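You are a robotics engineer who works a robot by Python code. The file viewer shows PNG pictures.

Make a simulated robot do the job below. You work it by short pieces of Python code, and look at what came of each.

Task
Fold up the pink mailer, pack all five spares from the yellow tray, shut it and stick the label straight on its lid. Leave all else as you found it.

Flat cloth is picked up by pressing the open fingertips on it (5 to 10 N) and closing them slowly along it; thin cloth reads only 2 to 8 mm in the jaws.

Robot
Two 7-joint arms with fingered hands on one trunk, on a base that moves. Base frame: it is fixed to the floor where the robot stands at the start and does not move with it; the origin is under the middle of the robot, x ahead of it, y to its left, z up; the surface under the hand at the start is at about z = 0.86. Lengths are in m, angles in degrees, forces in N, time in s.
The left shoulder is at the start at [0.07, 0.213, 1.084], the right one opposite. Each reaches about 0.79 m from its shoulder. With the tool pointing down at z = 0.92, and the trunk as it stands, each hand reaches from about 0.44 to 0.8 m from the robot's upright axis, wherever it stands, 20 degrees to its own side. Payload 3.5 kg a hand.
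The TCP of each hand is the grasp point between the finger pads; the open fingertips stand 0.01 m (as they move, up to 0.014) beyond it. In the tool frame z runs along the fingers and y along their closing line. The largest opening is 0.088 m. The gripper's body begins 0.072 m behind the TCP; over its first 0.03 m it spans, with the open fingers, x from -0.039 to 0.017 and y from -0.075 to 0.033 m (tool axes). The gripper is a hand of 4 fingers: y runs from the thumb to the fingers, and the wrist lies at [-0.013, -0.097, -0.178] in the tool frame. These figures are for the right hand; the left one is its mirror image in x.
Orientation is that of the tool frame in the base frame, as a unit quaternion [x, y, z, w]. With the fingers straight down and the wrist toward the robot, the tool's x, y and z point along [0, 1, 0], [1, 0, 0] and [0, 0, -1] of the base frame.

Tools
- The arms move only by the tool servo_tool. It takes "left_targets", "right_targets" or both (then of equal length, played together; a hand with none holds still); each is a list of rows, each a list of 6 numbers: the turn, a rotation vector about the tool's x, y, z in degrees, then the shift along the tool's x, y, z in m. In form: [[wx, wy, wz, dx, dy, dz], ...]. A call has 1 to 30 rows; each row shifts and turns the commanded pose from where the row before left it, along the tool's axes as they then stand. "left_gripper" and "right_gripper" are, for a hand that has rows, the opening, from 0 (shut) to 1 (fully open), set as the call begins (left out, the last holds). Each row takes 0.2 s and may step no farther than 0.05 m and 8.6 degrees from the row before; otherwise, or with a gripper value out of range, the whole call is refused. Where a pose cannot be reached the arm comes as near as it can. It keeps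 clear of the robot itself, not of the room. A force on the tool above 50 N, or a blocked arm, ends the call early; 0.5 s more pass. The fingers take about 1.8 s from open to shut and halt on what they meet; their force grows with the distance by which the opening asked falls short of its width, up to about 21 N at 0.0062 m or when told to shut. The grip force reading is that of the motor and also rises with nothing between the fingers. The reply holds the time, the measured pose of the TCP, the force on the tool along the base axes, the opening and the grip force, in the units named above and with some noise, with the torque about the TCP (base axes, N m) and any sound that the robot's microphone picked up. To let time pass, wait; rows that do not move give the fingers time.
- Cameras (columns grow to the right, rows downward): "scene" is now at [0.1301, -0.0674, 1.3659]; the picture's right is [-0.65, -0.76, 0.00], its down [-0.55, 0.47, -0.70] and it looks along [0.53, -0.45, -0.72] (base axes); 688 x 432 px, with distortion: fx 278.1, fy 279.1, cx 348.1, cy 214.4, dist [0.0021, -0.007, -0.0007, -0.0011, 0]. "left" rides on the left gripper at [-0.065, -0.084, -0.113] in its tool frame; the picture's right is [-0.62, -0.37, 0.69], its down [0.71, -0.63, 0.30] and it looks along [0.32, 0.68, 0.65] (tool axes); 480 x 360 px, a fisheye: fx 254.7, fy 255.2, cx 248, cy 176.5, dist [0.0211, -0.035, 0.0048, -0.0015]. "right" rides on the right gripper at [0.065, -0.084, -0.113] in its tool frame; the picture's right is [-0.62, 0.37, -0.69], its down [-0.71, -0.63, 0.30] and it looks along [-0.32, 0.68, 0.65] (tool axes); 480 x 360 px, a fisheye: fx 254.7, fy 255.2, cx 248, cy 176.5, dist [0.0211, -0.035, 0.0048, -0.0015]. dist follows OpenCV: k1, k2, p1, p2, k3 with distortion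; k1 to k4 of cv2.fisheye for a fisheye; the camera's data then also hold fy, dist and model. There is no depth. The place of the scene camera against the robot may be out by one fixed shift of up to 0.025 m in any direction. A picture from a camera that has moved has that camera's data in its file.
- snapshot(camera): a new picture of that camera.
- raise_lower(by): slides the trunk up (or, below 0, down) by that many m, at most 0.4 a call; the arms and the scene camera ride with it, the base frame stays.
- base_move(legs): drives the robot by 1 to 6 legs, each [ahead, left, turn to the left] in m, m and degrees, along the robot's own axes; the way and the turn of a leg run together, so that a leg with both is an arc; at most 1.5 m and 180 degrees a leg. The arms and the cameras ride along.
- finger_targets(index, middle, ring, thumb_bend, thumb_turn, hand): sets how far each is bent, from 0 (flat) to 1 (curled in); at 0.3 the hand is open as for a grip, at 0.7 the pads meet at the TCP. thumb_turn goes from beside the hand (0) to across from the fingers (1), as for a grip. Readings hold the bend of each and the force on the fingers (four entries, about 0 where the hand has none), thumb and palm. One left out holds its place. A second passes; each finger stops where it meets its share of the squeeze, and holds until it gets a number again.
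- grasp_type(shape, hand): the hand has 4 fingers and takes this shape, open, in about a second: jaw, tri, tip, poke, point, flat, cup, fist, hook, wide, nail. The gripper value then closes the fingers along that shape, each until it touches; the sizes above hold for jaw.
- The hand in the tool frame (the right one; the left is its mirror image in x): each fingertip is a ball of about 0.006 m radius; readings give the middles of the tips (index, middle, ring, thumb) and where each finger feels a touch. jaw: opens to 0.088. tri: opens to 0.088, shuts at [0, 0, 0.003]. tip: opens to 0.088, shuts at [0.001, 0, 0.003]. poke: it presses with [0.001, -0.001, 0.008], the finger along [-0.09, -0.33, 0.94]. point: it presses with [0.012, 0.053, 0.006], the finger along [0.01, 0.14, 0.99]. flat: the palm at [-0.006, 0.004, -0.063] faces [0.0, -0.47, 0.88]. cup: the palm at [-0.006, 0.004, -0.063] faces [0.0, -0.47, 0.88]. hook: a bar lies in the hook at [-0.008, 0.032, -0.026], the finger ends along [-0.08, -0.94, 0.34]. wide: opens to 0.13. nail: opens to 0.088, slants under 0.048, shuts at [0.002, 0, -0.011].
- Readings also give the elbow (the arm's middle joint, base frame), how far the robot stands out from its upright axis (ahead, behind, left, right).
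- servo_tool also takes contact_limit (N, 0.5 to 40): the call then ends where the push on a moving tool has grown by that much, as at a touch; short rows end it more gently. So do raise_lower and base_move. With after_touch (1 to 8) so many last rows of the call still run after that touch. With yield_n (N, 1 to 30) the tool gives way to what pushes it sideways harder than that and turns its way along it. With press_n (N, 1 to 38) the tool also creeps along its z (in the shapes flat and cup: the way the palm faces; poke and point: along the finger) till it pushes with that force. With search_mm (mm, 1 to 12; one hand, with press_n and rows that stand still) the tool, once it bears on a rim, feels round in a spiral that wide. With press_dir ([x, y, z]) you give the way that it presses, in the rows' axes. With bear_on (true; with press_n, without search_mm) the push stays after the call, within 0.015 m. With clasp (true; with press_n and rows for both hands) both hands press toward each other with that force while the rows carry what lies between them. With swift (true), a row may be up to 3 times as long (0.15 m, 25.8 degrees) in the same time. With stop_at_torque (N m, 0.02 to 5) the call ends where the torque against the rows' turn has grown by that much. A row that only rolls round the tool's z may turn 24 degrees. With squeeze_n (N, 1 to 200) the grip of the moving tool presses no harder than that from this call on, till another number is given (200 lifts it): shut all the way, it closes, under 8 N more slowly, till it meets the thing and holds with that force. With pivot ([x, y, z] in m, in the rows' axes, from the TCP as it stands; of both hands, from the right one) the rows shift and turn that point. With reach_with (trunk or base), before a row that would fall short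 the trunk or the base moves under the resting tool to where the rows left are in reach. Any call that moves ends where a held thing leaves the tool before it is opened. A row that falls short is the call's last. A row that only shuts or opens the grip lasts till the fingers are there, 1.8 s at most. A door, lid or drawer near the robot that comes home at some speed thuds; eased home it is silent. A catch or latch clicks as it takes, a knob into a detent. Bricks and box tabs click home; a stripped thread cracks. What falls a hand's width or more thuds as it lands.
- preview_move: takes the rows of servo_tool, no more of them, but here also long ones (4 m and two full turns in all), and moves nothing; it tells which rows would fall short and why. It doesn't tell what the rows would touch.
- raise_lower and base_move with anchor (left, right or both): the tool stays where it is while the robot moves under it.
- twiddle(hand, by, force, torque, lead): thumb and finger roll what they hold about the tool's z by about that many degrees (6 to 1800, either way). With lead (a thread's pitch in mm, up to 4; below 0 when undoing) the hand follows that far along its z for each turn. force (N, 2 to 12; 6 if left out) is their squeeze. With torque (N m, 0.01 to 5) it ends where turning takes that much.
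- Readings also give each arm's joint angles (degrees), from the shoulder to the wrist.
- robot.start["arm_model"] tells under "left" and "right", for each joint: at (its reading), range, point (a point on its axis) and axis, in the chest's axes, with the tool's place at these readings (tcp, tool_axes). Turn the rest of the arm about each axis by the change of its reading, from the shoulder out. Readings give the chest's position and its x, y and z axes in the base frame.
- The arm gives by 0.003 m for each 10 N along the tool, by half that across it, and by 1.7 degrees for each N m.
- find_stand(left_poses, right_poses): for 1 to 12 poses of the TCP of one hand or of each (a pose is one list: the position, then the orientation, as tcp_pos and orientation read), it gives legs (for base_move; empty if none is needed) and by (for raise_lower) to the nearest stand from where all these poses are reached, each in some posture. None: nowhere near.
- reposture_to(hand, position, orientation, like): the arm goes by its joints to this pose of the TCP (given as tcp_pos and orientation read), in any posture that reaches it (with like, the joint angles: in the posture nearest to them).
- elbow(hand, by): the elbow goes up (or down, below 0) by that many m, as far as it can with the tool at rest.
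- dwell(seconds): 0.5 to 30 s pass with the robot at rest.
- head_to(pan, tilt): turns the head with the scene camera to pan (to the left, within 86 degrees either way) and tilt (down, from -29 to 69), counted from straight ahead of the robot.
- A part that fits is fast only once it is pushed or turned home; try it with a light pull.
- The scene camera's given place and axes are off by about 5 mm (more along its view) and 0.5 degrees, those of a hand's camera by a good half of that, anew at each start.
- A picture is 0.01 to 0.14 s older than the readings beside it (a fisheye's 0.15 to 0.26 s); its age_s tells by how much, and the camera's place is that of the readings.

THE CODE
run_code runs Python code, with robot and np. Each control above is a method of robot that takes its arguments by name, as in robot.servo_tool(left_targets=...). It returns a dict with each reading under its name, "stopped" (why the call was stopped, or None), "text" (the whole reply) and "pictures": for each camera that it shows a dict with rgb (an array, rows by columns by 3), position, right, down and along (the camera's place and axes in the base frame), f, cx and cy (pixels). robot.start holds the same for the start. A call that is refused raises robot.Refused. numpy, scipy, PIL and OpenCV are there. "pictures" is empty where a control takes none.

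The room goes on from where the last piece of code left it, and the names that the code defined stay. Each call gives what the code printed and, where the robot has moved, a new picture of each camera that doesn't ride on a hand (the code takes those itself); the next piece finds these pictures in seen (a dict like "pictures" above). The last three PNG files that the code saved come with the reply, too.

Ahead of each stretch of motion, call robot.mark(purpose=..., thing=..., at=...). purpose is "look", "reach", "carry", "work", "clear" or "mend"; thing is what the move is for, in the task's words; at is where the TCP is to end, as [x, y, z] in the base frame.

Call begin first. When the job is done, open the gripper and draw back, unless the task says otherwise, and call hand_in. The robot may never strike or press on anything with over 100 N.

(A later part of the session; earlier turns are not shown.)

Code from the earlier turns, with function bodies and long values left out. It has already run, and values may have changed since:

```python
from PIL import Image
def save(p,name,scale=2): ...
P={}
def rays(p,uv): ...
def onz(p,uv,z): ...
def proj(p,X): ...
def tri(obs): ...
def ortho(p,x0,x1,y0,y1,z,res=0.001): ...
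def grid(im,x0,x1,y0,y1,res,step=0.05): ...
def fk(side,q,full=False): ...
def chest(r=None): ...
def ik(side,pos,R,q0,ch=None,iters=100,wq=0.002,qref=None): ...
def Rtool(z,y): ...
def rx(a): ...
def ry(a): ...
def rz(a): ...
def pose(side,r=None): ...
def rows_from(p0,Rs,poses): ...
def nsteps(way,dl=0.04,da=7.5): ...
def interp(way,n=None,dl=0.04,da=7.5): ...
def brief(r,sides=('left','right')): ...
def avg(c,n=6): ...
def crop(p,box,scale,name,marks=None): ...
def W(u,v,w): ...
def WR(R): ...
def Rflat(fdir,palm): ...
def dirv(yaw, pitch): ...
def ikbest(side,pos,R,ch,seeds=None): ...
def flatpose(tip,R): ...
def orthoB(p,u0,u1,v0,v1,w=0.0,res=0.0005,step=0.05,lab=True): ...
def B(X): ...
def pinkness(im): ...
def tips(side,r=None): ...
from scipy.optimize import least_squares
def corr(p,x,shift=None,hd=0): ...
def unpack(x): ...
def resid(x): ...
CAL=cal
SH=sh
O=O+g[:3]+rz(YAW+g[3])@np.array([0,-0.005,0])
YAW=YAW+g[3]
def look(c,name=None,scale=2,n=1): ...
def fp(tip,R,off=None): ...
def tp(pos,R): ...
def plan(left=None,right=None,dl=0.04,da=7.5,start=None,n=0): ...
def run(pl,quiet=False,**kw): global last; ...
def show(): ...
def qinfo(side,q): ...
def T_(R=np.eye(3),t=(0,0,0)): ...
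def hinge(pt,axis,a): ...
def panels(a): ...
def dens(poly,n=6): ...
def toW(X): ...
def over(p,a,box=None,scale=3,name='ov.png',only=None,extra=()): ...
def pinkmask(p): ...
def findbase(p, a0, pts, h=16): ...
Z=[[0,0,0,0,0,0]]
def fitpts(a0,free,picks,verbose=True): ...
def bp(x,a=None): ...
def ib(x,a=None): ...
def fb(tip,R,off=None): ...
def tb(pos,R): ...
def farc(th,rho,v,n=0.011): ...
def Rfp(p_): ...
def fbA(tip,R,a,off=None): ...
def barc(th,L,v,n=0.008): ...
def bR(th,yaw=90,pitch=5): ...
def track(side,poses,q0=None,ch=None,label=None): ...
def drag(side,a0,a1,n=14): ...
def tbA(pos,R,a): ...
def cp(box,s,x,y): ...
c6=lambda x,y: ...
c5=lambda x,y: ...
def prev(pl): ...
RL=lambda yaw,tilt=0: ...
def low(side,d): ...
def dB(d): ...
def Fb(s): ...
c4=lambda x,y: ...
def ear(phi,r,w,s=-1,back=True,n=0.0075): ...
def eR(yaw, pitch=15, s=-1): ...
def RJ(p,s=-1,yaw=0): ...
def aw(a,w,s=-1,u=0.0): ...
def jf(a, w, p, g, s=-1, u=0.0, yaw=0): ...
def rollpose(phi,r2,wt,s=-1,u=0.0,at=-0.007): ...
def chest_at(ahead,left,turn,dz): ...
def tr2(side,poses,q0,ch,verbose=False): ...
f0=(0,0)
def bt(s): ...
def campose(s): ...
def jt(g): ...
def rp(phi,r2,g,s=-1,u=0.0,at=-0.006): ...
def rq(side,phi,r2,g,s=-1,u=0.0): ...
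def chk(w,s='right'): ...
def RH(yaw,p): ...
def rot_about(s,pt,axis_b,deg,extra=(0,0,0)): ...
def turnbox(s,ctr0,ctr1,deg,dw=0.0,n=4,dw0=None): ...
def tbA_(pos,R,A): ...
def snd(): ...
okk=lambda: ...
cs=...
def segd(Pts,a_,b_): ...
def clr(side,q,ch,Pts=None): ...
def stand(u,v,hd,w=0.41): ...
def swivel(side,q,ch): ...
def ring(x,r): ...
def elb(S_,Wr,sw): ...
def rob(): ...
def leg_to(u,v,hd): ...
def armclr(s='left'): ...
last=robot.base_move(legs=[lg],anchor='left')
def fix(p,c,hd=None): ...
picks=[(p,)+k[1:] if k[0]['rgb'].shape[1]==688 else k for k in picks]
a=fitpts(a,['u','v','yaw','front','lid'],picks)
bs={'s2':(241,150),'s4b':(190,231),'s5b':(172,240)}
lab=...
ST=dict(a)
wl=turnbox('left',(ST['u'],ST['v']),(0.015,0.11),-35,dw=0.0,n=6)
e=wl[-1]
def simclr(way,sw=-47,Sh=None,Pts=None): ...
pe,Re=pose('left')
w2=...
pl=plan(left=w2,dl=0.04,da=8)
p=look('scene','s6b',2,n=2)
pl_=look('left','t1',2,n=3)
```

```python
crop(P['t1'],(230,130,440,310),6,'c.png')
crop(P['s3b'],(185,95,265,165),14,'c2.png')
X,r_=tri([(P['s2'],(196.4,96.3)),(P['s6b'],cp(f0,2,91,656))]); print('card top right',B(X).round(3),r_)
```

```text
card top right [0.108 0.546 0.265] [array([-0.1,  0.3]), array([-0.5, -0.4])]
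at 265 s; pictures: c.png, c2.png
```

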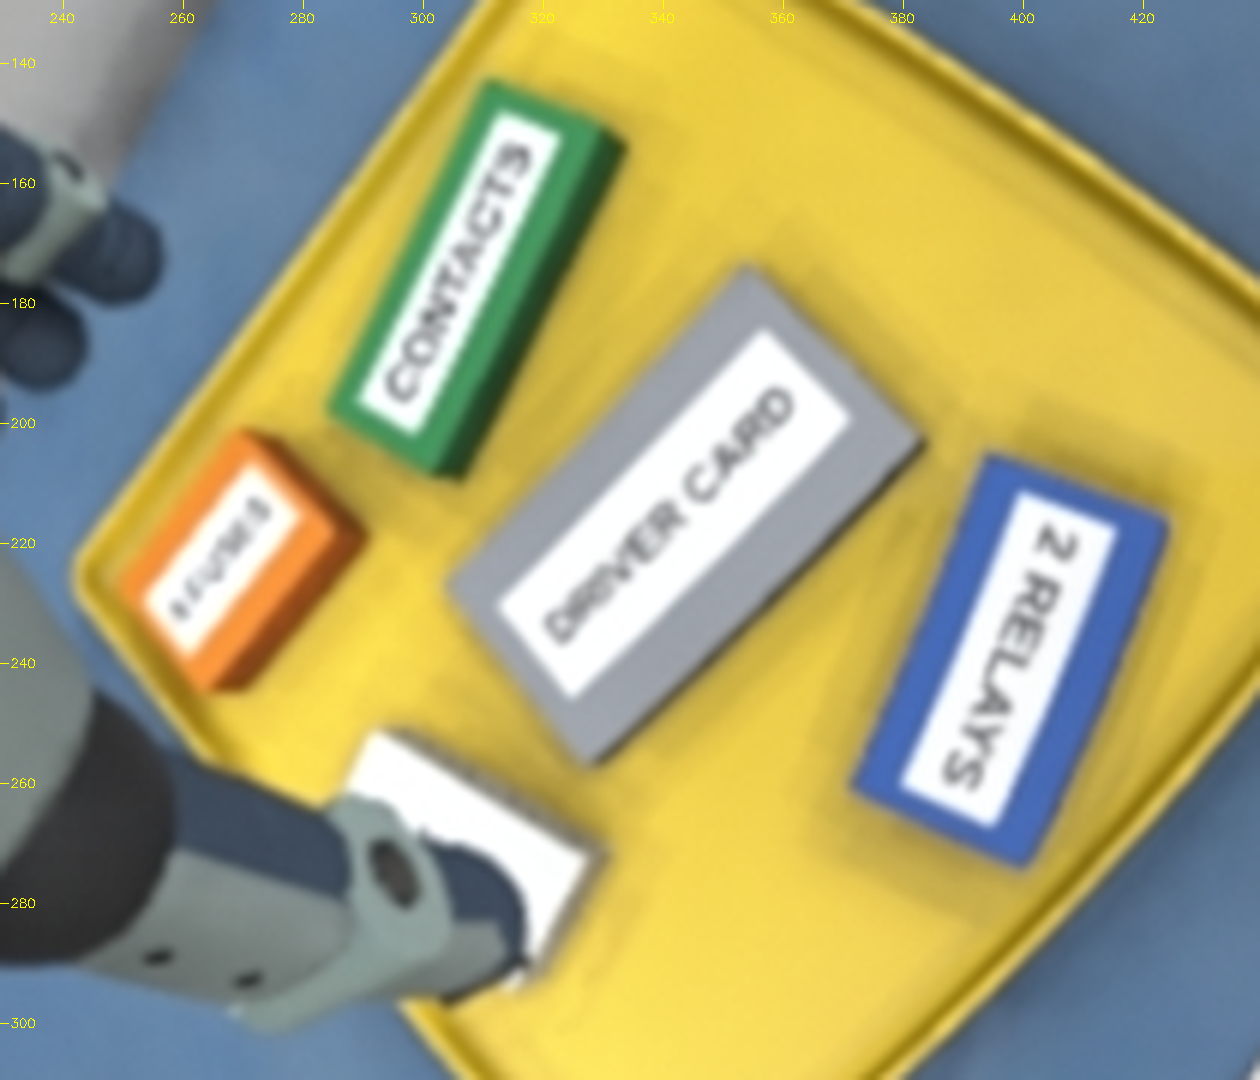

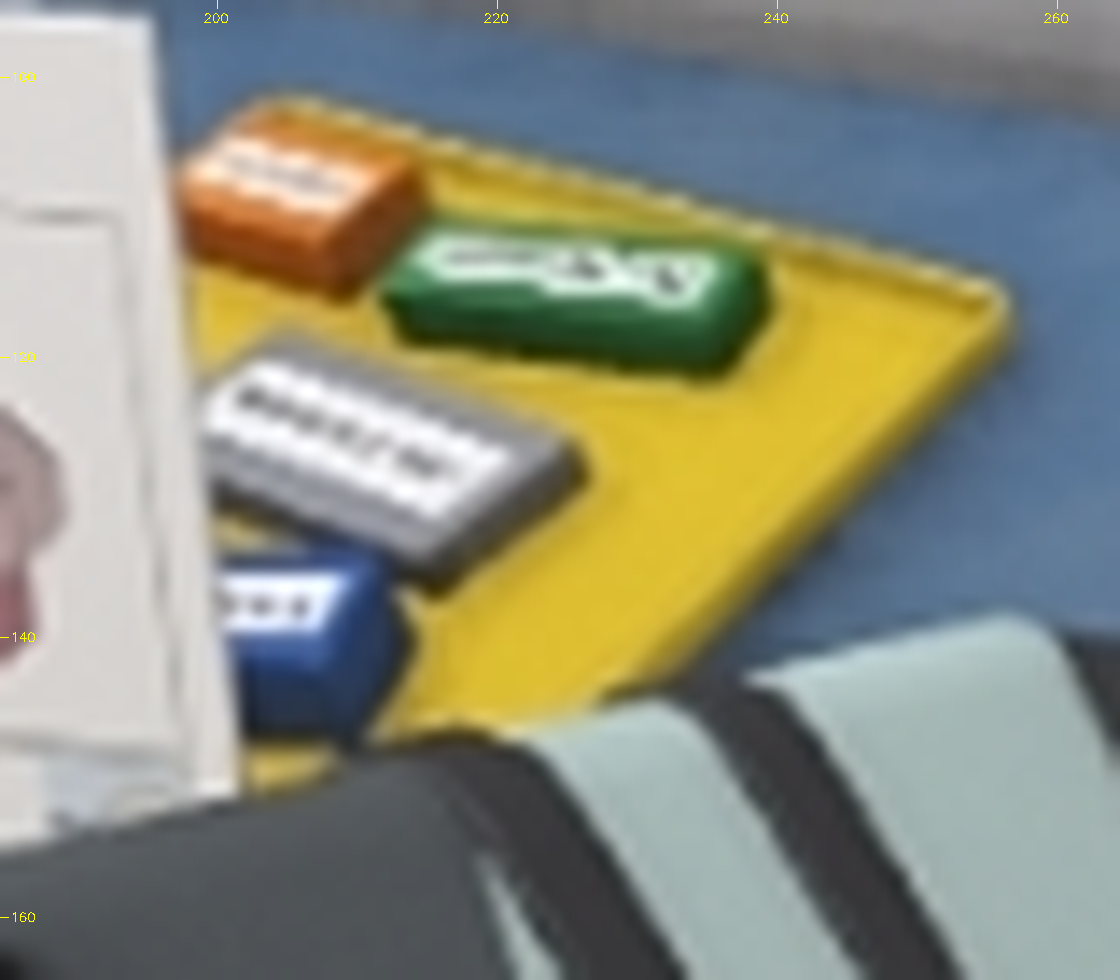

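```python
def cub(x,su,sv,top,wf=0.001): return np.array([x[0],x[1],wf])+rz(x[2])@[su*x[3]/2,sv*x[4]/2,x[5]*top]
def cubl(x,wf=0.001):
    L=[[cub(x,su,sv,t,wf) for su,sv in [(1,1),(1,-1),(-1,-1),(-1,1),(1,1)]] for t in (0,1)]
    return [toW(np.array(l)) for l in L]
def fitc(x0,obs,wf=0.001,pr=0.0):
    sc=np.array([1e-3,1e-3,1,1e-3,1e-3,1e-3])
    f=lambda z:np.r_[np.concatenate([proj(q,toW(cub(z*sc,*k,wf)))[0]-uv for q,k,uv in obs]),pr*(z-np.array(x0)/sc)[3:]]
    s=least_squares(f,np.array(x0)/sc,loss='soft_l1'); print((s.x*sc).round(4),'res',np.abs(s.fun).max().round(1)); return s.x*sc
t1=P['t1']; s3=P['s3b']; A_=lambda k,x,y:(t1,k,cp((230,130),6,x,y)); S_=lambda k,x,y:(s3,k,cp((185,95),14,x,y))
OBS={'green':[A_((1,-1,1),489,76),A_((-1,-1,1),598,120),A_((1,1,1),325,413),A_((-1,1,1),428,476),A_((-1,-1,0),628,146),A_((-1,1,0),462,484),S_((-1,-1,0),718,380),S_((1,-1,0),775,305),S_((1,-1,1),760,240),S_((-1,1,1),378,285),S_((-1,1,0),405,343)],
'grey':[A_((1,-1,1),746,261),A_((-1,-1,1),921,434),A_((1,1,1),443,583),A_((-1,1,1),587,767),A_((-1,-1,0),928,443),S_((1,1,1),277,328),S_((1,-1,1),570,432),S_((-1,-1,1),420,555),S_((-1,-1,0),432,600),S_((1,-1,0),595,475)],
'blue':[A_((1,-1,1),989,449),A_((-1,-1,1),1171,517),A_((1,1,1),849,789),A_((-1,1,1),1026,872),S_((1,-1,1),380,545),S_((1,-1,0),418,640),S_((-1,-1,0),355,745),S_((-1,-1,1),315,655)],
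'orange':[A_((1,-1,1),243,426),A_((-1,-1,1),338,530),A_((1,1,1),116,584),A_((-1,1,1),203,693),A_((-1,-1,0),370,538),A_((-1,1,0),240,692),S_((-1,-1,0),345,300),S_((-1,-1,1),325,235),S_((1,-1,1),412,145),S_((1,-1,0),435,200)],
'white':[A_((1,-1,1),376,729),A_((-1,-1,1),587,857),A_((-1,1,1),516,991),A_((-1,-1,0),611,853),A_((1,-1,0),404,729)]}
X0={'green':[.378,.715,3,.034,.086,.025],'grey':[.305,.735,-12,.052,.093,.015],'blue':[.23,.72,10,.038,.068,.035],'orange':[.395,.805,-7,.04,.055,.025],'white':[.305,.82,10,.06,.035,.02]}
SP={}
for k in OBS: print(k,end=' '); SP[k]=fitc(X0[k],OBS[k])
crop(t1,(230,130,440,310),5,'c.png',sum([cubl(x) for x in SP.values()],[]))
crop(s3,(185,95,265,165),12,'c2.png',sum([cubl(x) for x in SP.values()],[]))
CARD=np.array([[-0.037,0.534,0],[-0.075,0.960,0],[0.072,0.975,0.266],[0.11,0.547,0.266]])
cs=np.array([CARD[0]+(CARD[1]-CARD[0])*a_+(CARD[3]-CARD[0])*b_ for a_ in np.linspace(0,1,40) for b_ in np.linspace(0,1,25)])
p=P['s6b']; crop(p,(170,100,340,275),6,'c3.png')
```

```text
green [0.3813 0.717  4.3657 0.0313 0.089  0.0215] res 1.8
grey [  0.307    0.7365 -13.1305   0.0526   0.0969   0.0205] res 2.0
blue [ 0.2287  0.7208 10.7524  0.0383  0.0675  0.0344] res 1.9
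orange [ 0.3998  0.8084 -8.9461  0.0388  0.0541  0.019 ] res 3.1
white [0.3091 0.8294 8.669  0.0603 0.0348 0.0136] res 0.3
at 265 s; pictures: c.png, c2.png, c3.png
```

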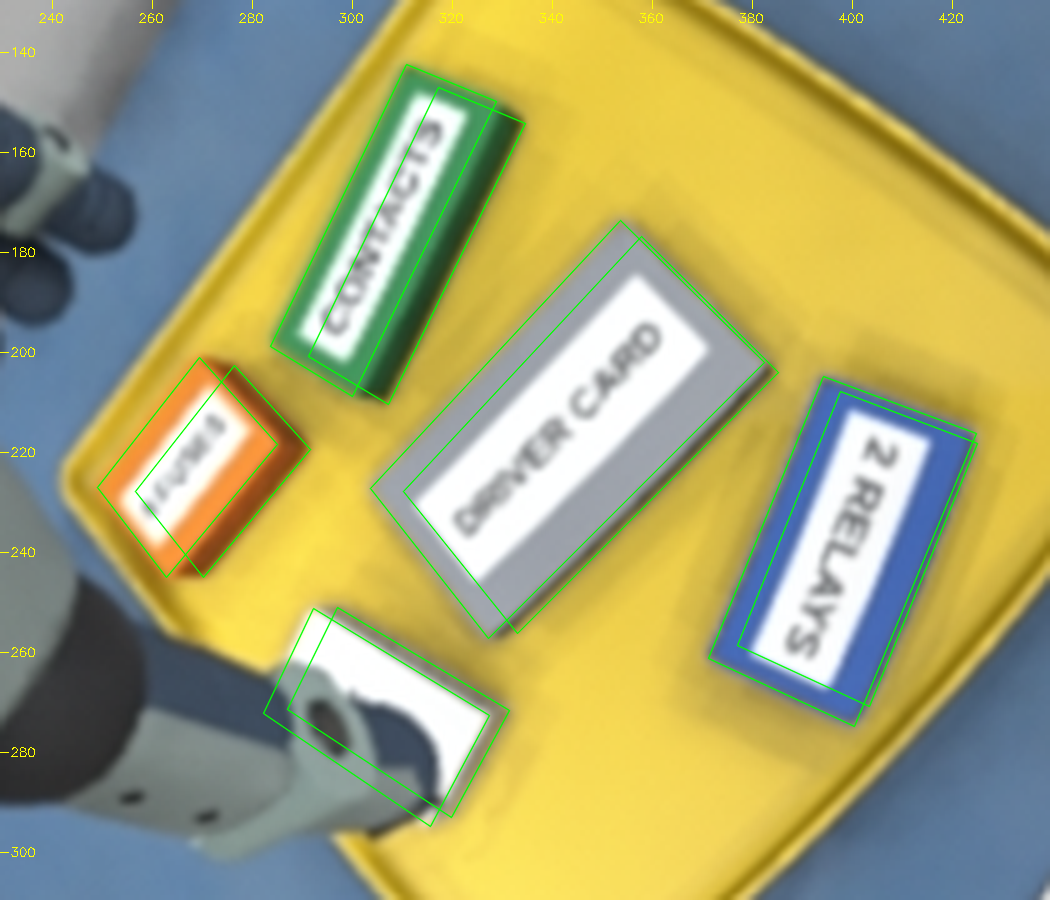

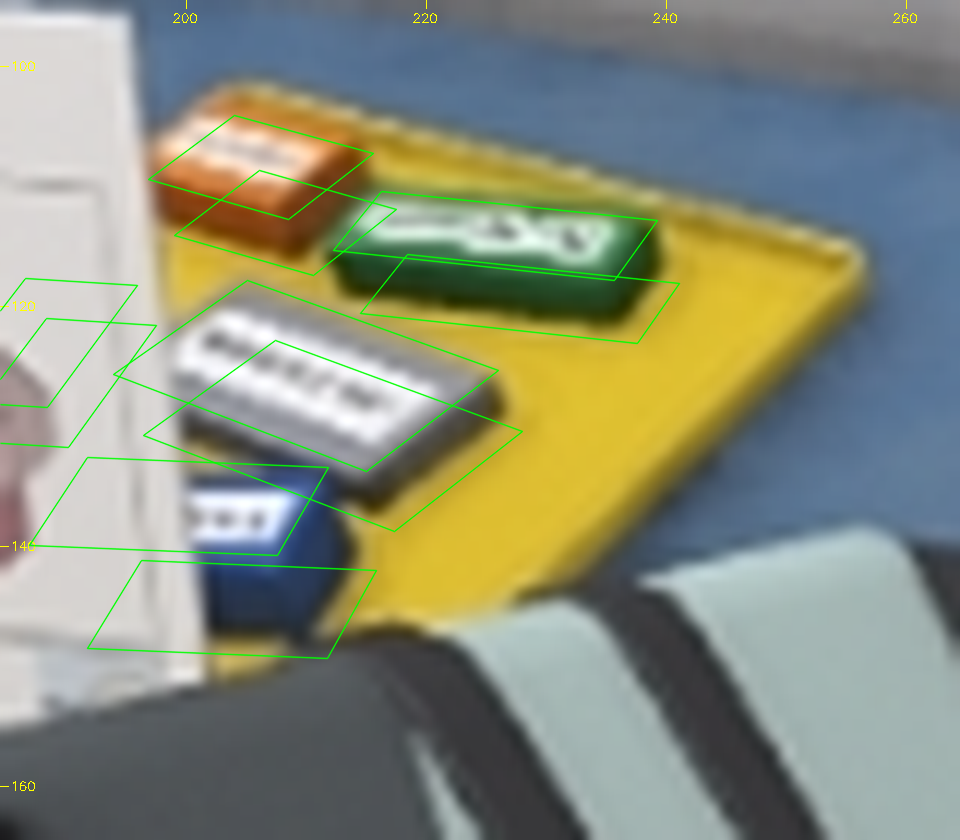

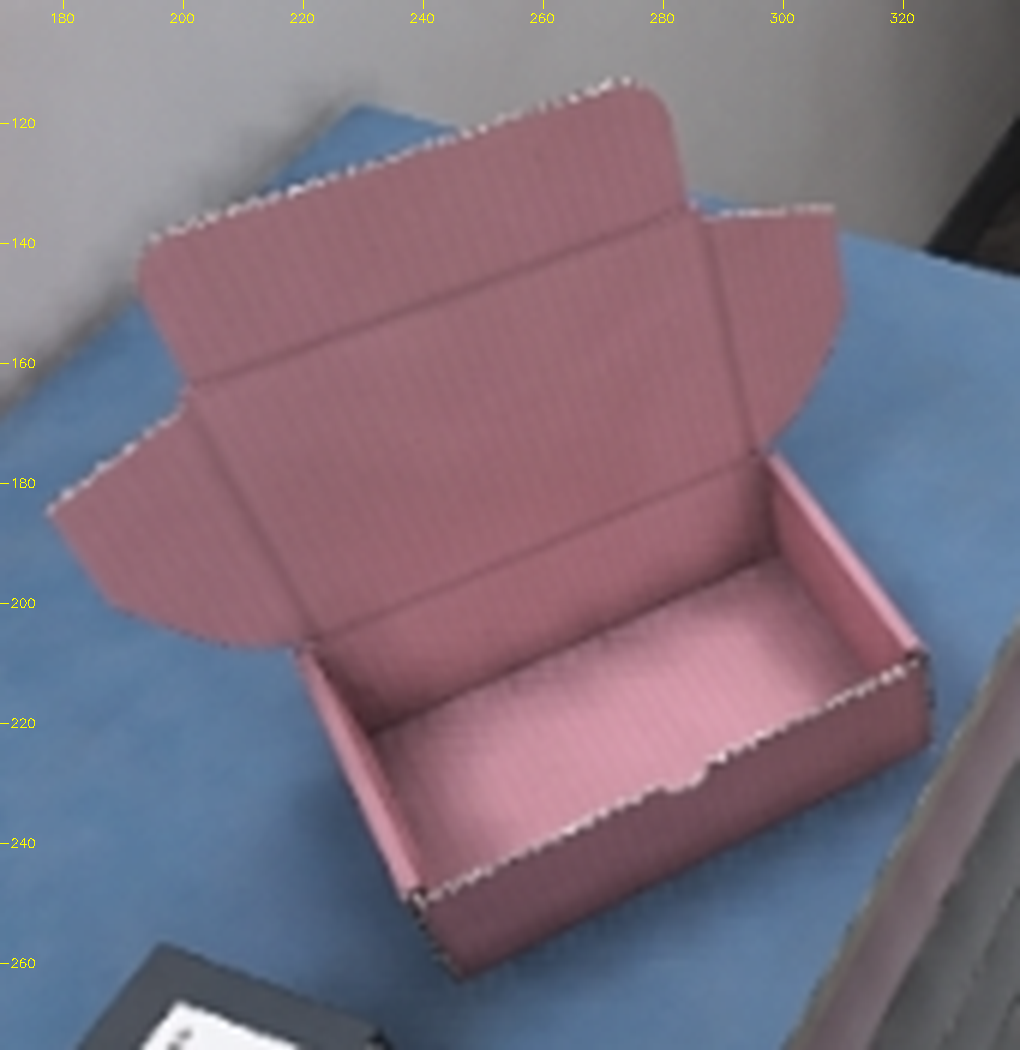

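```python
import inspect
p=P['s6b']; bx=(170,100)
pk=[(p,k,j,cp(bx,6,x,y)) for k,j,x,y in [('sideL',0,465,980),('sideR',0,931,742),('front',2,420,902),('front',1,922,658),('wingL',5,47,513),('wingR',5,835,208)]]
a=dict(ST); a.update(u=0.015,v=0.11,yaw=-40)
a=fitpts(a,['u','v','yaw','lid'],pk)
ST.update(a)
s=look('scene',None,n=4); P['s7']=s
over(s,ST,scale=2,name='ov.png')
l=look('left','t2',scale=3,n=3)
```

```text
{'u': 0.0271, 'v': 0.1054, 'yaw': -36.2189, 'front': 85.416, 'efL': 90, 'efR': 90, 'back': 87.6757, 'ebL': 90, 'lid': 2.5779, 'ebR': 90, 'wingR': -0.9216, 'sideR': 90, 'inR': 180, 'w': 0.0, 'sideL': 90, 'inL': 180} res [0.0, -0.2, -0.2, -0.0, 0.5, 0.1, -0.0, 0.0, -0.5, -0.2, 0.2, 0.3]
at 265 s; pictures: ov.png, t2.png
```

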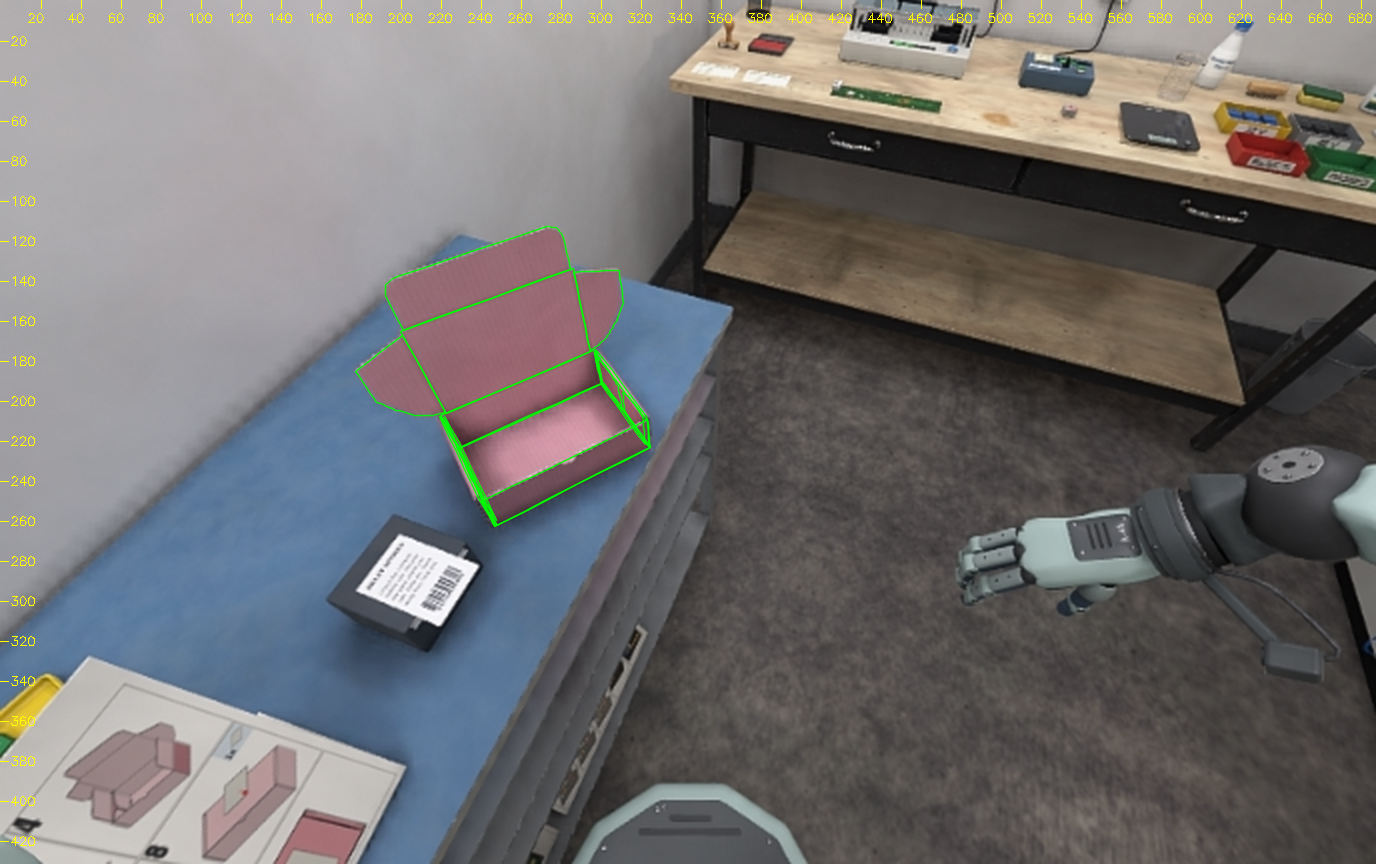

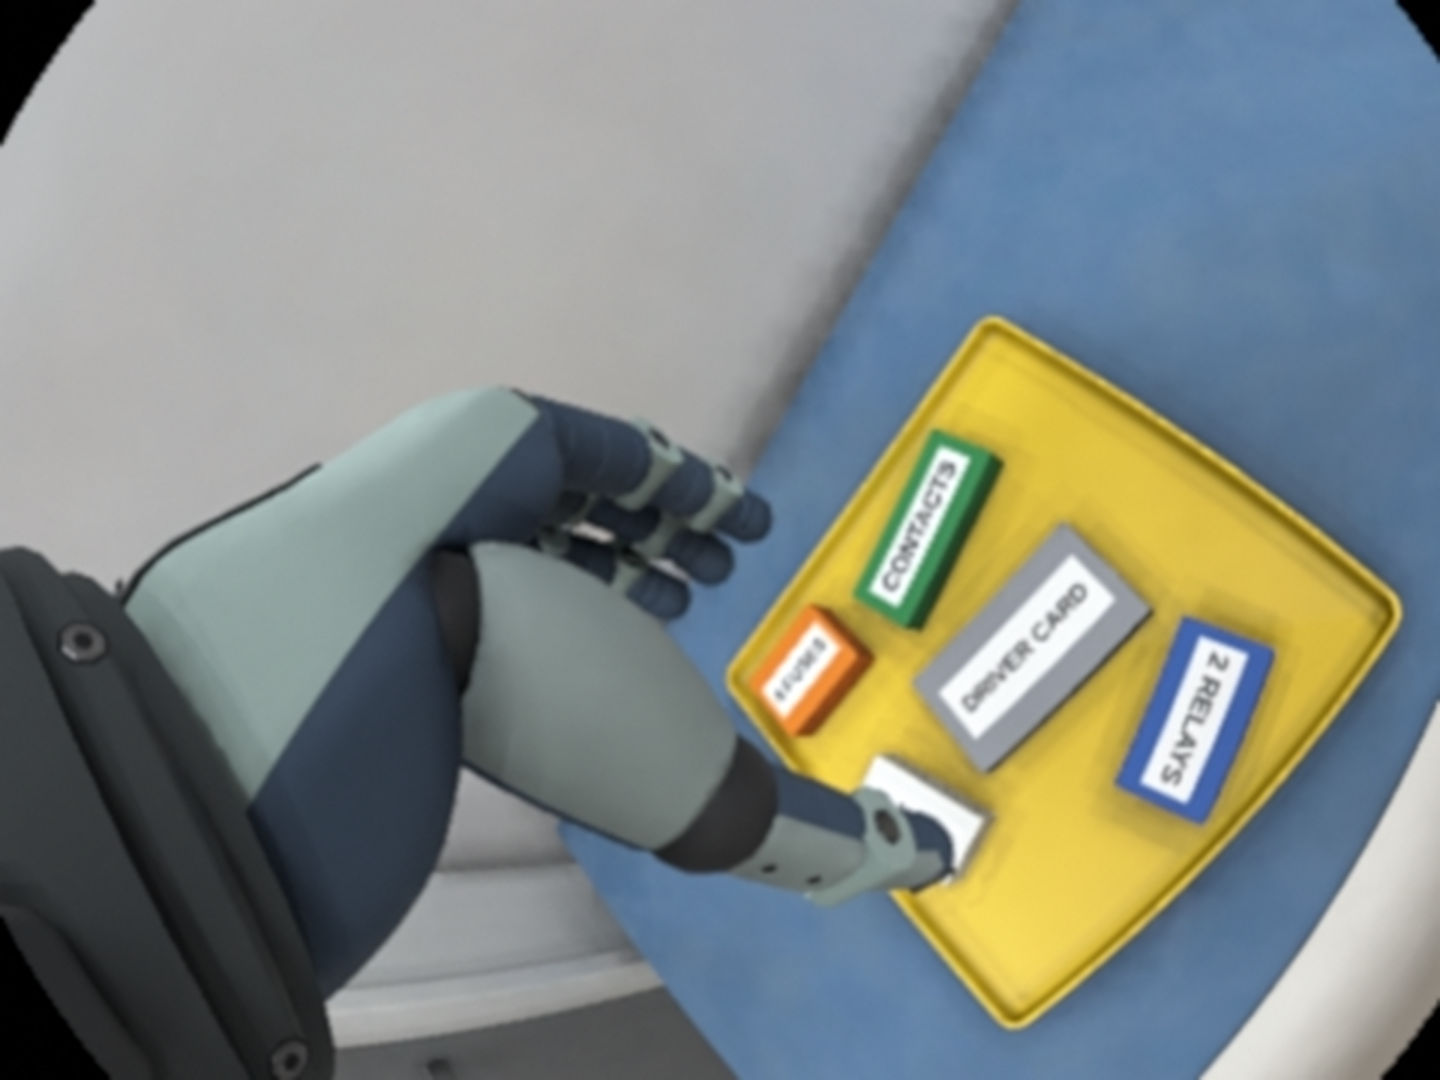

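```python
print({k:[(id(q)%1000,kk,np.round(uv,1).tolist()) for q,kk,uv in v] for k,v in OBS.items()})
print({k:id(v)%1000 for k,v in P.items()})
print(np.round(last['left_fingertips'],4)); armclr()
for wf in (0.001,0.004,0.007):
    print(wf)
    for k in SP: fitc(SP[k],OBS[k],wf)
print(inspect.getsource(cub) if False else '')
```

```text
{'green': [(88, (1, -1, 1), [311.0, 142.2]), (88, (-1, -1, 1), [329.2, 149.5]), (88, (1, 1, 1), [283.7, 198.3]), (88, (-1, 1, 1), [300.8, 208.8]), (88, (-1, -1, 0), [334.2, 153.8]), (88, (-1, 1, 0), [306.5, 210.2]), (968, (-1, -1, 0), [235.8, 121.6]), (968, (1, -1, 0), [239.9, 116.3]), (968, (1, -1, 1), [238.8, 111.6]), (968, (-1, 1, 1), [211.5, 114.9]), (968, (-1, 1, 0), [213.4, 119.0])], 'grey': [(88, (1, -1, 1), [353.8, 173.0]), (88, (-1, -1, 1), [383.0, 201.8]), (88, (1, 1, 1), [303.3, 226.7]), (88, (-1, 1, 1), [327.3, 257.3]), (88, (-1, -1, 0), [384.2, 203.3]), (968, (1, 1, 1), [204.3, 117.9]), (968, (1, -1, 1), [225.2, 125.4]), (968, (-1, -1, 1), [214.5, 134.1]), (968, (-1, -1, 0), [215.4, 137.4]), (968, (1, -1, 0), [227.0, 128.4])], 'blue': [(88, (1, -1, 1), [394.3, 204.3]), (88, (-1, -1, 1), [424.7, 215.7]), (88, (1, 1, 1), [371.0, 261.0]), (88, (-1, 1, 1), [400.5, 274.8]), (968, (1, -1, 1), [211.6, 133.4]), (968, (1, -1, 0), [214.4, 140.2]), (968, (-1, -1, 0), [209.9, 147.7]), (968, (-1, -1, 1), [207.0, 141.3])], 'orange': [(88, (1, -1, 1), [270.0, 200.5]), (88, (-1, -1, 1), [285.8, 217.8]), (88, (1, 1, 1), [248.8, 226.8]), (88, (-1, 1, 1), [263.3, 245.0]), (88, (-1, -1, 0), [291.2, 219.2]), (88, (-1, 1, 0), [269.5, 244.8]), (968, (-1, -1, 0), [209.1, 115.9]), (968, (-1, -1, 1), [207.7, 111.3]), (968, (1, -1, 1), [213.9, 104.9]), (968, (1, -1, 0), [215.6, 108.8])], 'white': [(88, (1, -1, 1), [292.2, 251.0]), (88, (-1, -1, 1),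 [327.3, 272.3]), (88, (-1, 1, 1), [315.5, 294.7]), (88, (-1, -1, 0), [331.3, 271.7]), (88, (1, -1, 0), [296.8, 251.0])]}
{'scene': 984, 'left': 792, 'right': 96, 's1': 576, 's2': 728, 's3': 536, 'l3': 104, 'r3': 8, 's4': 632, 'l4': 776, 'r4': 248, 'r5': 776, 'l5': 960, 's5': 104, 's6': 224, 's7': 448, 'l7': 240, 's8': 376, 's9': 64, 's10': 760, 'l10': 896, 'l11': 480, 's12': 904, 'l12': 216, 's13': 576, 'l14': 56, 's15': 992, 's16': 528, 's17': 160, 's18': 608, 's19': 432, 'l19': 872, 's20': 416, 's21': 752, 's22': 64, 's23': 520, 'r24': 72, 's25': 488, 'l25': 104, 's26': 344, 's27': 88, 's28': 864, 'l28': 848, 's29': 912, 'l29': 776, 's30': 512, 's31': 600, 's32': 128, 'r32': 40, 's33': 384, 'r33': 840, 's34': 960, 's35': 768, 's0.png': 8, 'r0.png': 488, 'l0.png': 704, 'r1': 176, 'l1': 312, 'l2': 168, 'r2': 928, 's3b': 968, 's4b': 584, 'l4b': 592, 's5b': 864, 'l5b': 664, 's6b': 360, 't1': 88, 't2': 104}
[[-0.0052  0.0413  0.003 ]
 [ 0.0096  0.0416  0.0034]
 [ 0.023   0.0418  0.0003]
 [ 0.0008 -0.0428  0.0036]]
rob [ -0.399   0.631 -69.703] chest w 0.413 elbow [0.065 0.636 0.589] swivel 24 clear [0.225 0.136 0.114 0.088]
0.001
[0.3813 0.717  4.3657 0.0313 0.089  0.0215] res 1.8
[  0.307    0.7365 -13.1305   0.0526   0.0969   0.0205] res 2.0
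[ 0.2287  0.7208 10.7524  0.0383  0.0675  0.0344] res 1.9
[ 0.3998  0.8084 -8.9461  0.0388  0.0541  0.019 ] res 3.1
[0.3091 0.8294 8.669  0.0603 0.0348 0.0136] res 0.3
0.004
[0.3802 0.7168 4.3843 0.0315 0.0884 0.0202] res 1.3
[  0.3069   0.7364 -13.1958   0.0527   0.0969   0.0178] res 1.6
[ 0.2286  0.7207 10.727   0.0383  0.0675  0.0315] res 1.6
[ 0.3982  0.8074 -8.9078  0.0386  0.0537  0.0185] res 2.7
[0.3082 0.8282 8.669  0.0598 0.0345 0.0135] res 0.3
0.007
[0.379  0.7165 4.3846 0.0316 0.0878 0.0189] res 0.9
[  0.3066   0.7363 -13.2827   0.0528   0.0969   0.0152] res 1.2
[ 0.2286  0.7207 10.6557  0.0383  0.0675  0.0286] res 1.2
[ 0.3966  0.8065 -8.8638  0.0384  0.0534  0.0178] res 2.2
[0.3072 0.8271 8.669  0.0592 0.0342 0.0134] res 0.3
at 265 s; pictures: none, as the robot has not moved
```

```python
for k in SP: SP[k]=fitc(SP[k],OBS[k],0.006)
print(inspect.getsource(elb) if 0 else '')
Sh=B(chest()[0]+chest()[1]@[0.067,0.215,0]); print(Sh)
def cl1(T,R,sws=(-30,-10,10,25)):
    T=np.array(T); o=[]
    Wr=T+R@[0.013,-0.097,-0.178]
    for sw in sws:
        E,L=elb(Sh,Wr,sw); o.append(round(min(segd(cs,Sh,E)-0.055,segd(cs,E,Wr)-0.041),3))
    cam=T+R@[-0.072,-0.092,-0.12]
    q,e,ea=ikbest('left',W(*T),WR(R),chest())[:3] if 0 else (None,0,0)
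    return 'L %.3f'%L,Wr.round(3),o,'hand',round(segd(cs,Wr,T)-0.045,3),'cam',round(segd(cs,cam,cam+R@[0.02,0,-0.04])-0.03,3)
for nm,R in [('grey',RH(-13,90)),('grey',RH(-13,93)),('grey',RH(-13,96)),('green',RH(4,90)),('orange',RH(-9,90)),('white',RH(9,90)),('white',RH(9,94)),('white',RH(-81,90)),('blue',RH(11,100)),('blue',RH(11,110)),('blue',RH(-79,90)),('blue',ry(10)@RH(-79,90)),('blue',ry(15)@RH(-79,90))]:
    print(nm,cl1([SP[nm][0],SP[nm][1],0.016],R))
```

```text
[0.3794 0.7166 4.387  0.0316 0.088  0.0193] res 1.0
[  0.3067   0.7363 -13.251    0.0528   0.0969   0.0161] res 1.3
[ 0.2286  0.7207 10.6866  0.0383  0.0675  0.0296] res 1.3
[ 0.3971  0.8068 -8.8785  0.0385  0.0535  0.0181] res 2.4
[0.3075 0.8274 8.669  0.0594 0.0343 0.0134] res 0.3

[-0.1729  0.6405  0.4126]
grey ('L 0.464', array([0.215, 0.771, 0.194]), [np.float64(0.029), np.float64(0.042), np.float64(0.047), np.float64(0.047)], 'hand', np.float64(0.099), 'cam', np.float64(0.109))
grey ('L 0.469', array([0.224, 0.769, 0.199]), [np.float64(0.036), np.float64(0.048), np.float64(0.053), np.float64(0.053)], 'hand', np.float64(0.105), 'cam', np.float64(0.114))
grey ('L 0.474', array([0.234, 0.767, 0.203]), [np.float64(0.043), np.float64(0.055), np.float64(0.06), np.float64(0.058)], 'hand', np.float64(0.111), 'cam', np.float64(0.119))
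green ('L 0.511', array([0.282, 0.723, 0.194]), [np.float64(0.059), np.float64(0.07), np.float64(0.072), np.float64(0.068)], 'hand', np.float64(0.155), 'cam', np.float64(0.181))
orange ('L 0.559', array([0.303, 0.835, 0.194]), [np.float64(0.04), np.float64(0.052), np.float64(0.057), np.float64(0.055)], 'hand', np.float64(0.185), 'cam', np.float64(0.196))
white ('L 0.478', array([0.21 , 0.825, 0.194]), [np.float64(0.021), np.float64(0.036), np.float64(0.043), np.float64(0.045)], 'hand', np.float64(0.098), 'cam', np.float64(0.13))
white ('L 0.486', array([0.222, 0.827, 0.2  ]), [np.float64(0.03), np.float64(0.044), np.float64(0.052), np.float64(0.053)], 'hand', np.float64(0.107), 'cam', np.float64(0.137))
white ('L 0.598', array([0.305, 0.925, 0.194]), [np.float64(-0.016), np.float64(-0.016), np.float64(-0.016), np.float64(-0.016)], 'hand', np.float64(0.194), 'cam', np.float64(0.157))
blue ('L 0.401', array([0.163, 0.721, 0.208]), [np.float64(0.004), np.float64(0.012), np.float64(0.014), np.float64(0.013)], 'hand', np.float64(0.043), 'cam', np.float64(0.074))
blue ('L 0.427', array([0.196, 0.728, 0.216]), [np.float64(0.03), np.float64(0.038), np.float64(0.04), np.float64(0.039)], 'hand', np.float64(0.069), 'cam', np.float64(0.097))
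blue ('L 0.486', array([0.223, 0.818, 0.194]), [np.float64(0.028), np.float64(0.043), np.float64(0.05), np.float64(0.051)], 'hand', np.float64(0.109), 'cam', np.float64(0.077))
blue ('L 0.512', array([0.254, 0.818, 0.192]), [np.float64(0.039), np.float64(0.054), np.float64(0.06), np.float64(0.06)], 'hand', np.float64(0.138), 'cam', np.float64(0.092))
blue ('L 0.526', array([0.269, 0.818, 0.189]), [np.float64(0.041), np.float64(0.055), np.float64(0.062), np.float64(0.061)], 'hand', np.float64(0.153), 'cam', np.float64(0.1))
at 265 s; pictures: none, as the robot has not moved
```

```python
def Lw(pr):
    T=B(pr[0]); R=rz(YAW).T@pr[1]; return np.linalg.norm(T+R@[0.013,-0.097,-0.178]-Sh)
for ub in (-0.02,0,0.025):
    print(ub,[round(Lw(tb((ub,vb,0.012),RH(0,92))),3) for vb in (-0.07,-0.045,-0.02,0.02,0.05,0.07)],[round(Lw(tb((ub,vb,0.032),RH(0,88))),3) for vb in (-0.07,-0.045,-0.02,0.02,0.05,0.07)])
g=SP['grey']; Rg=RH(g[2],92)
def via(pl_pose):
    return [tp((0.265,0.63,0.13),RH(-15,98)),tp((0.22,0.47,0.15),RH(-25,98)),tp((0.09,0.31,0.15),RH(-35,92))]
for vb in (-0.045,-0.02,0.045):
    way=[tp((g[0],g[1],0.0145),Rg),tp((g[0],g[1]-0.01,0.08),Rg)]+via(0)+[tb((0,vb+0.03,0.13),RH(0,92)),tb((0,vb,0.09),RH(0,92)),tb((0,vb,0.012),RH(0,92))]
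    simclr([pose('left')]+way,sw=0)
    pl=plan(left=way,dl=0.05); 
    try: prev(pl)
    except Exception as e:
        print(len(pl['left_targets']),e)
```

```text
-0.02 [np.float64(0.566), np.float64(0.55), np.float64(0.534), np.float64(0.511), np.float64(0.495), np.float64(0.486)] [np.float64(0.553), np.float64(0.536), np.float64(0.52), np.float64(0.497), np.float64(0.48), np.float64(0.47)]
0 [np.float64(0.579), np.float64(0.563), np.float64(0.548), np.float64(0.526), np.float64(0.51), np.float64(0.501)] [np.float64(0.566), np.float64(0.55), np.float64(0.534), np.float64(0.511), np.float64(0.495), np.float64(0.486)]
0.025 [np.float64(0.596), np.float64(0.581), np.float64(0.566), np.float64(0.544), np.float64(0.53), np.float64(0.52)] [np.float64(0.582), np.float64(0.567), np.float64(0.552), np.float64(0.53), np.float64(0.515), np.float64(0.505)]
max L 0.563 min clear upper/fore/hand/cam [0.14  0.05  0.033 0.019]
23 rows: ['every row is in reach']
max L 0.548 min clear upper/fore/hand/cam [0.139 0.05  0.033 0.019]
22 rows: ['every row is in reach']
max L 0.513 min clear upper/fore/hand/cam [0.139 0.05  0.033 0.019]
21 rows: ['every row is in reach']
at 265 s; pictures: scene
```

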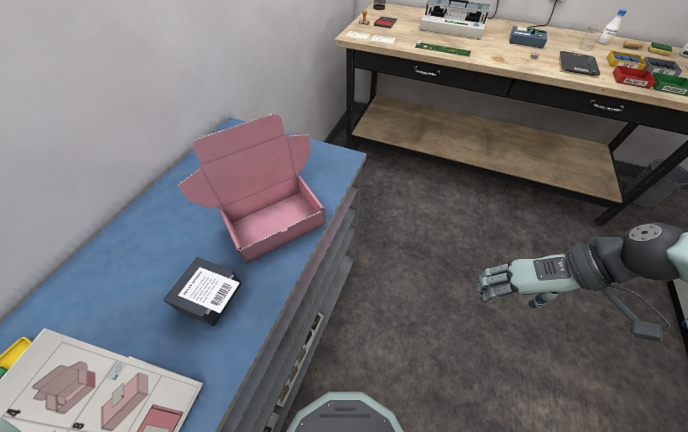

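```python
def gpose(nm,R,w,xo=0.004):
    g=SP[nm]; T=np.array([g[0],g[1],w])-xo*R[:,0]*[1,1,0]; return tp(T,R)
Rg=RH(SP['grey'][2],91)
pg=gpose('grey',Rg,0.05)
robot.mark(purpose='reach',thing='grey spare (driver card)',at=gpose('grey',Rg,0.014)[0].tolist())
pl=plan(left=[pg],dl=0.035)
if prev(pl): run(pl)
armclr()
l=look('left','t3',scale=3,n=2)
crop(l,(0,0,480,360),3,'ov.png',[toW(x) for k in SP for x in cubl(SP[k],0.006)] if isinstance(cubl(SP['grey'],0.006),list) else [toW(cubl(SP[k],0.006)) for k in SP])
```

```text
5 rows: ['every row is in reach']
t 266.7 stopped: None
  left tcpB [0.3074 0.7294 0.0504] F_B [ 0.8 -0.2  0.3] w 0.0719 ff [0.0, 0.1, 0.1, 0.0, 0.0, 0.0] q [147  67 -76  90 -34  15 -20]
     tips [[0.3464, 0.7149, 0.0468], [0.3501, 0.7293, 0.0464], [0.3534, 0.7422, 0.0495], [0.2659, 0.7401, 0.0475]]
  right tcpB [-0.5552  0.2304  0.2216] F_B [-0.3  0.2 -0.2] w 0.0699 ff [0.1, 0.0, 0.0, 0.1, 0.0, 0.0] q [ 169   36  -31  130  -14  -39 -111]
     tips [[-0.5153, 0.2433, 0.2206], [-0.5135, 0.2291, 0.2205], [-0.5089, 0.2154, 0.2233], [-0.5957, 0.2226, 0.2177]]
  ! left joints allow a turn about the tool's z of: [60.0, -150.0]
  ! stops so far: 1, the hardest at 52 N
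rob [ -0.399   0.631 -69.703] chest w 0.413 elbow [0.111 0.685 0.48 ] swivel 13 clear [0.153 0.056 0.087 0.097]
at 267 s; pictures: scene, t3.png, ov.png
```

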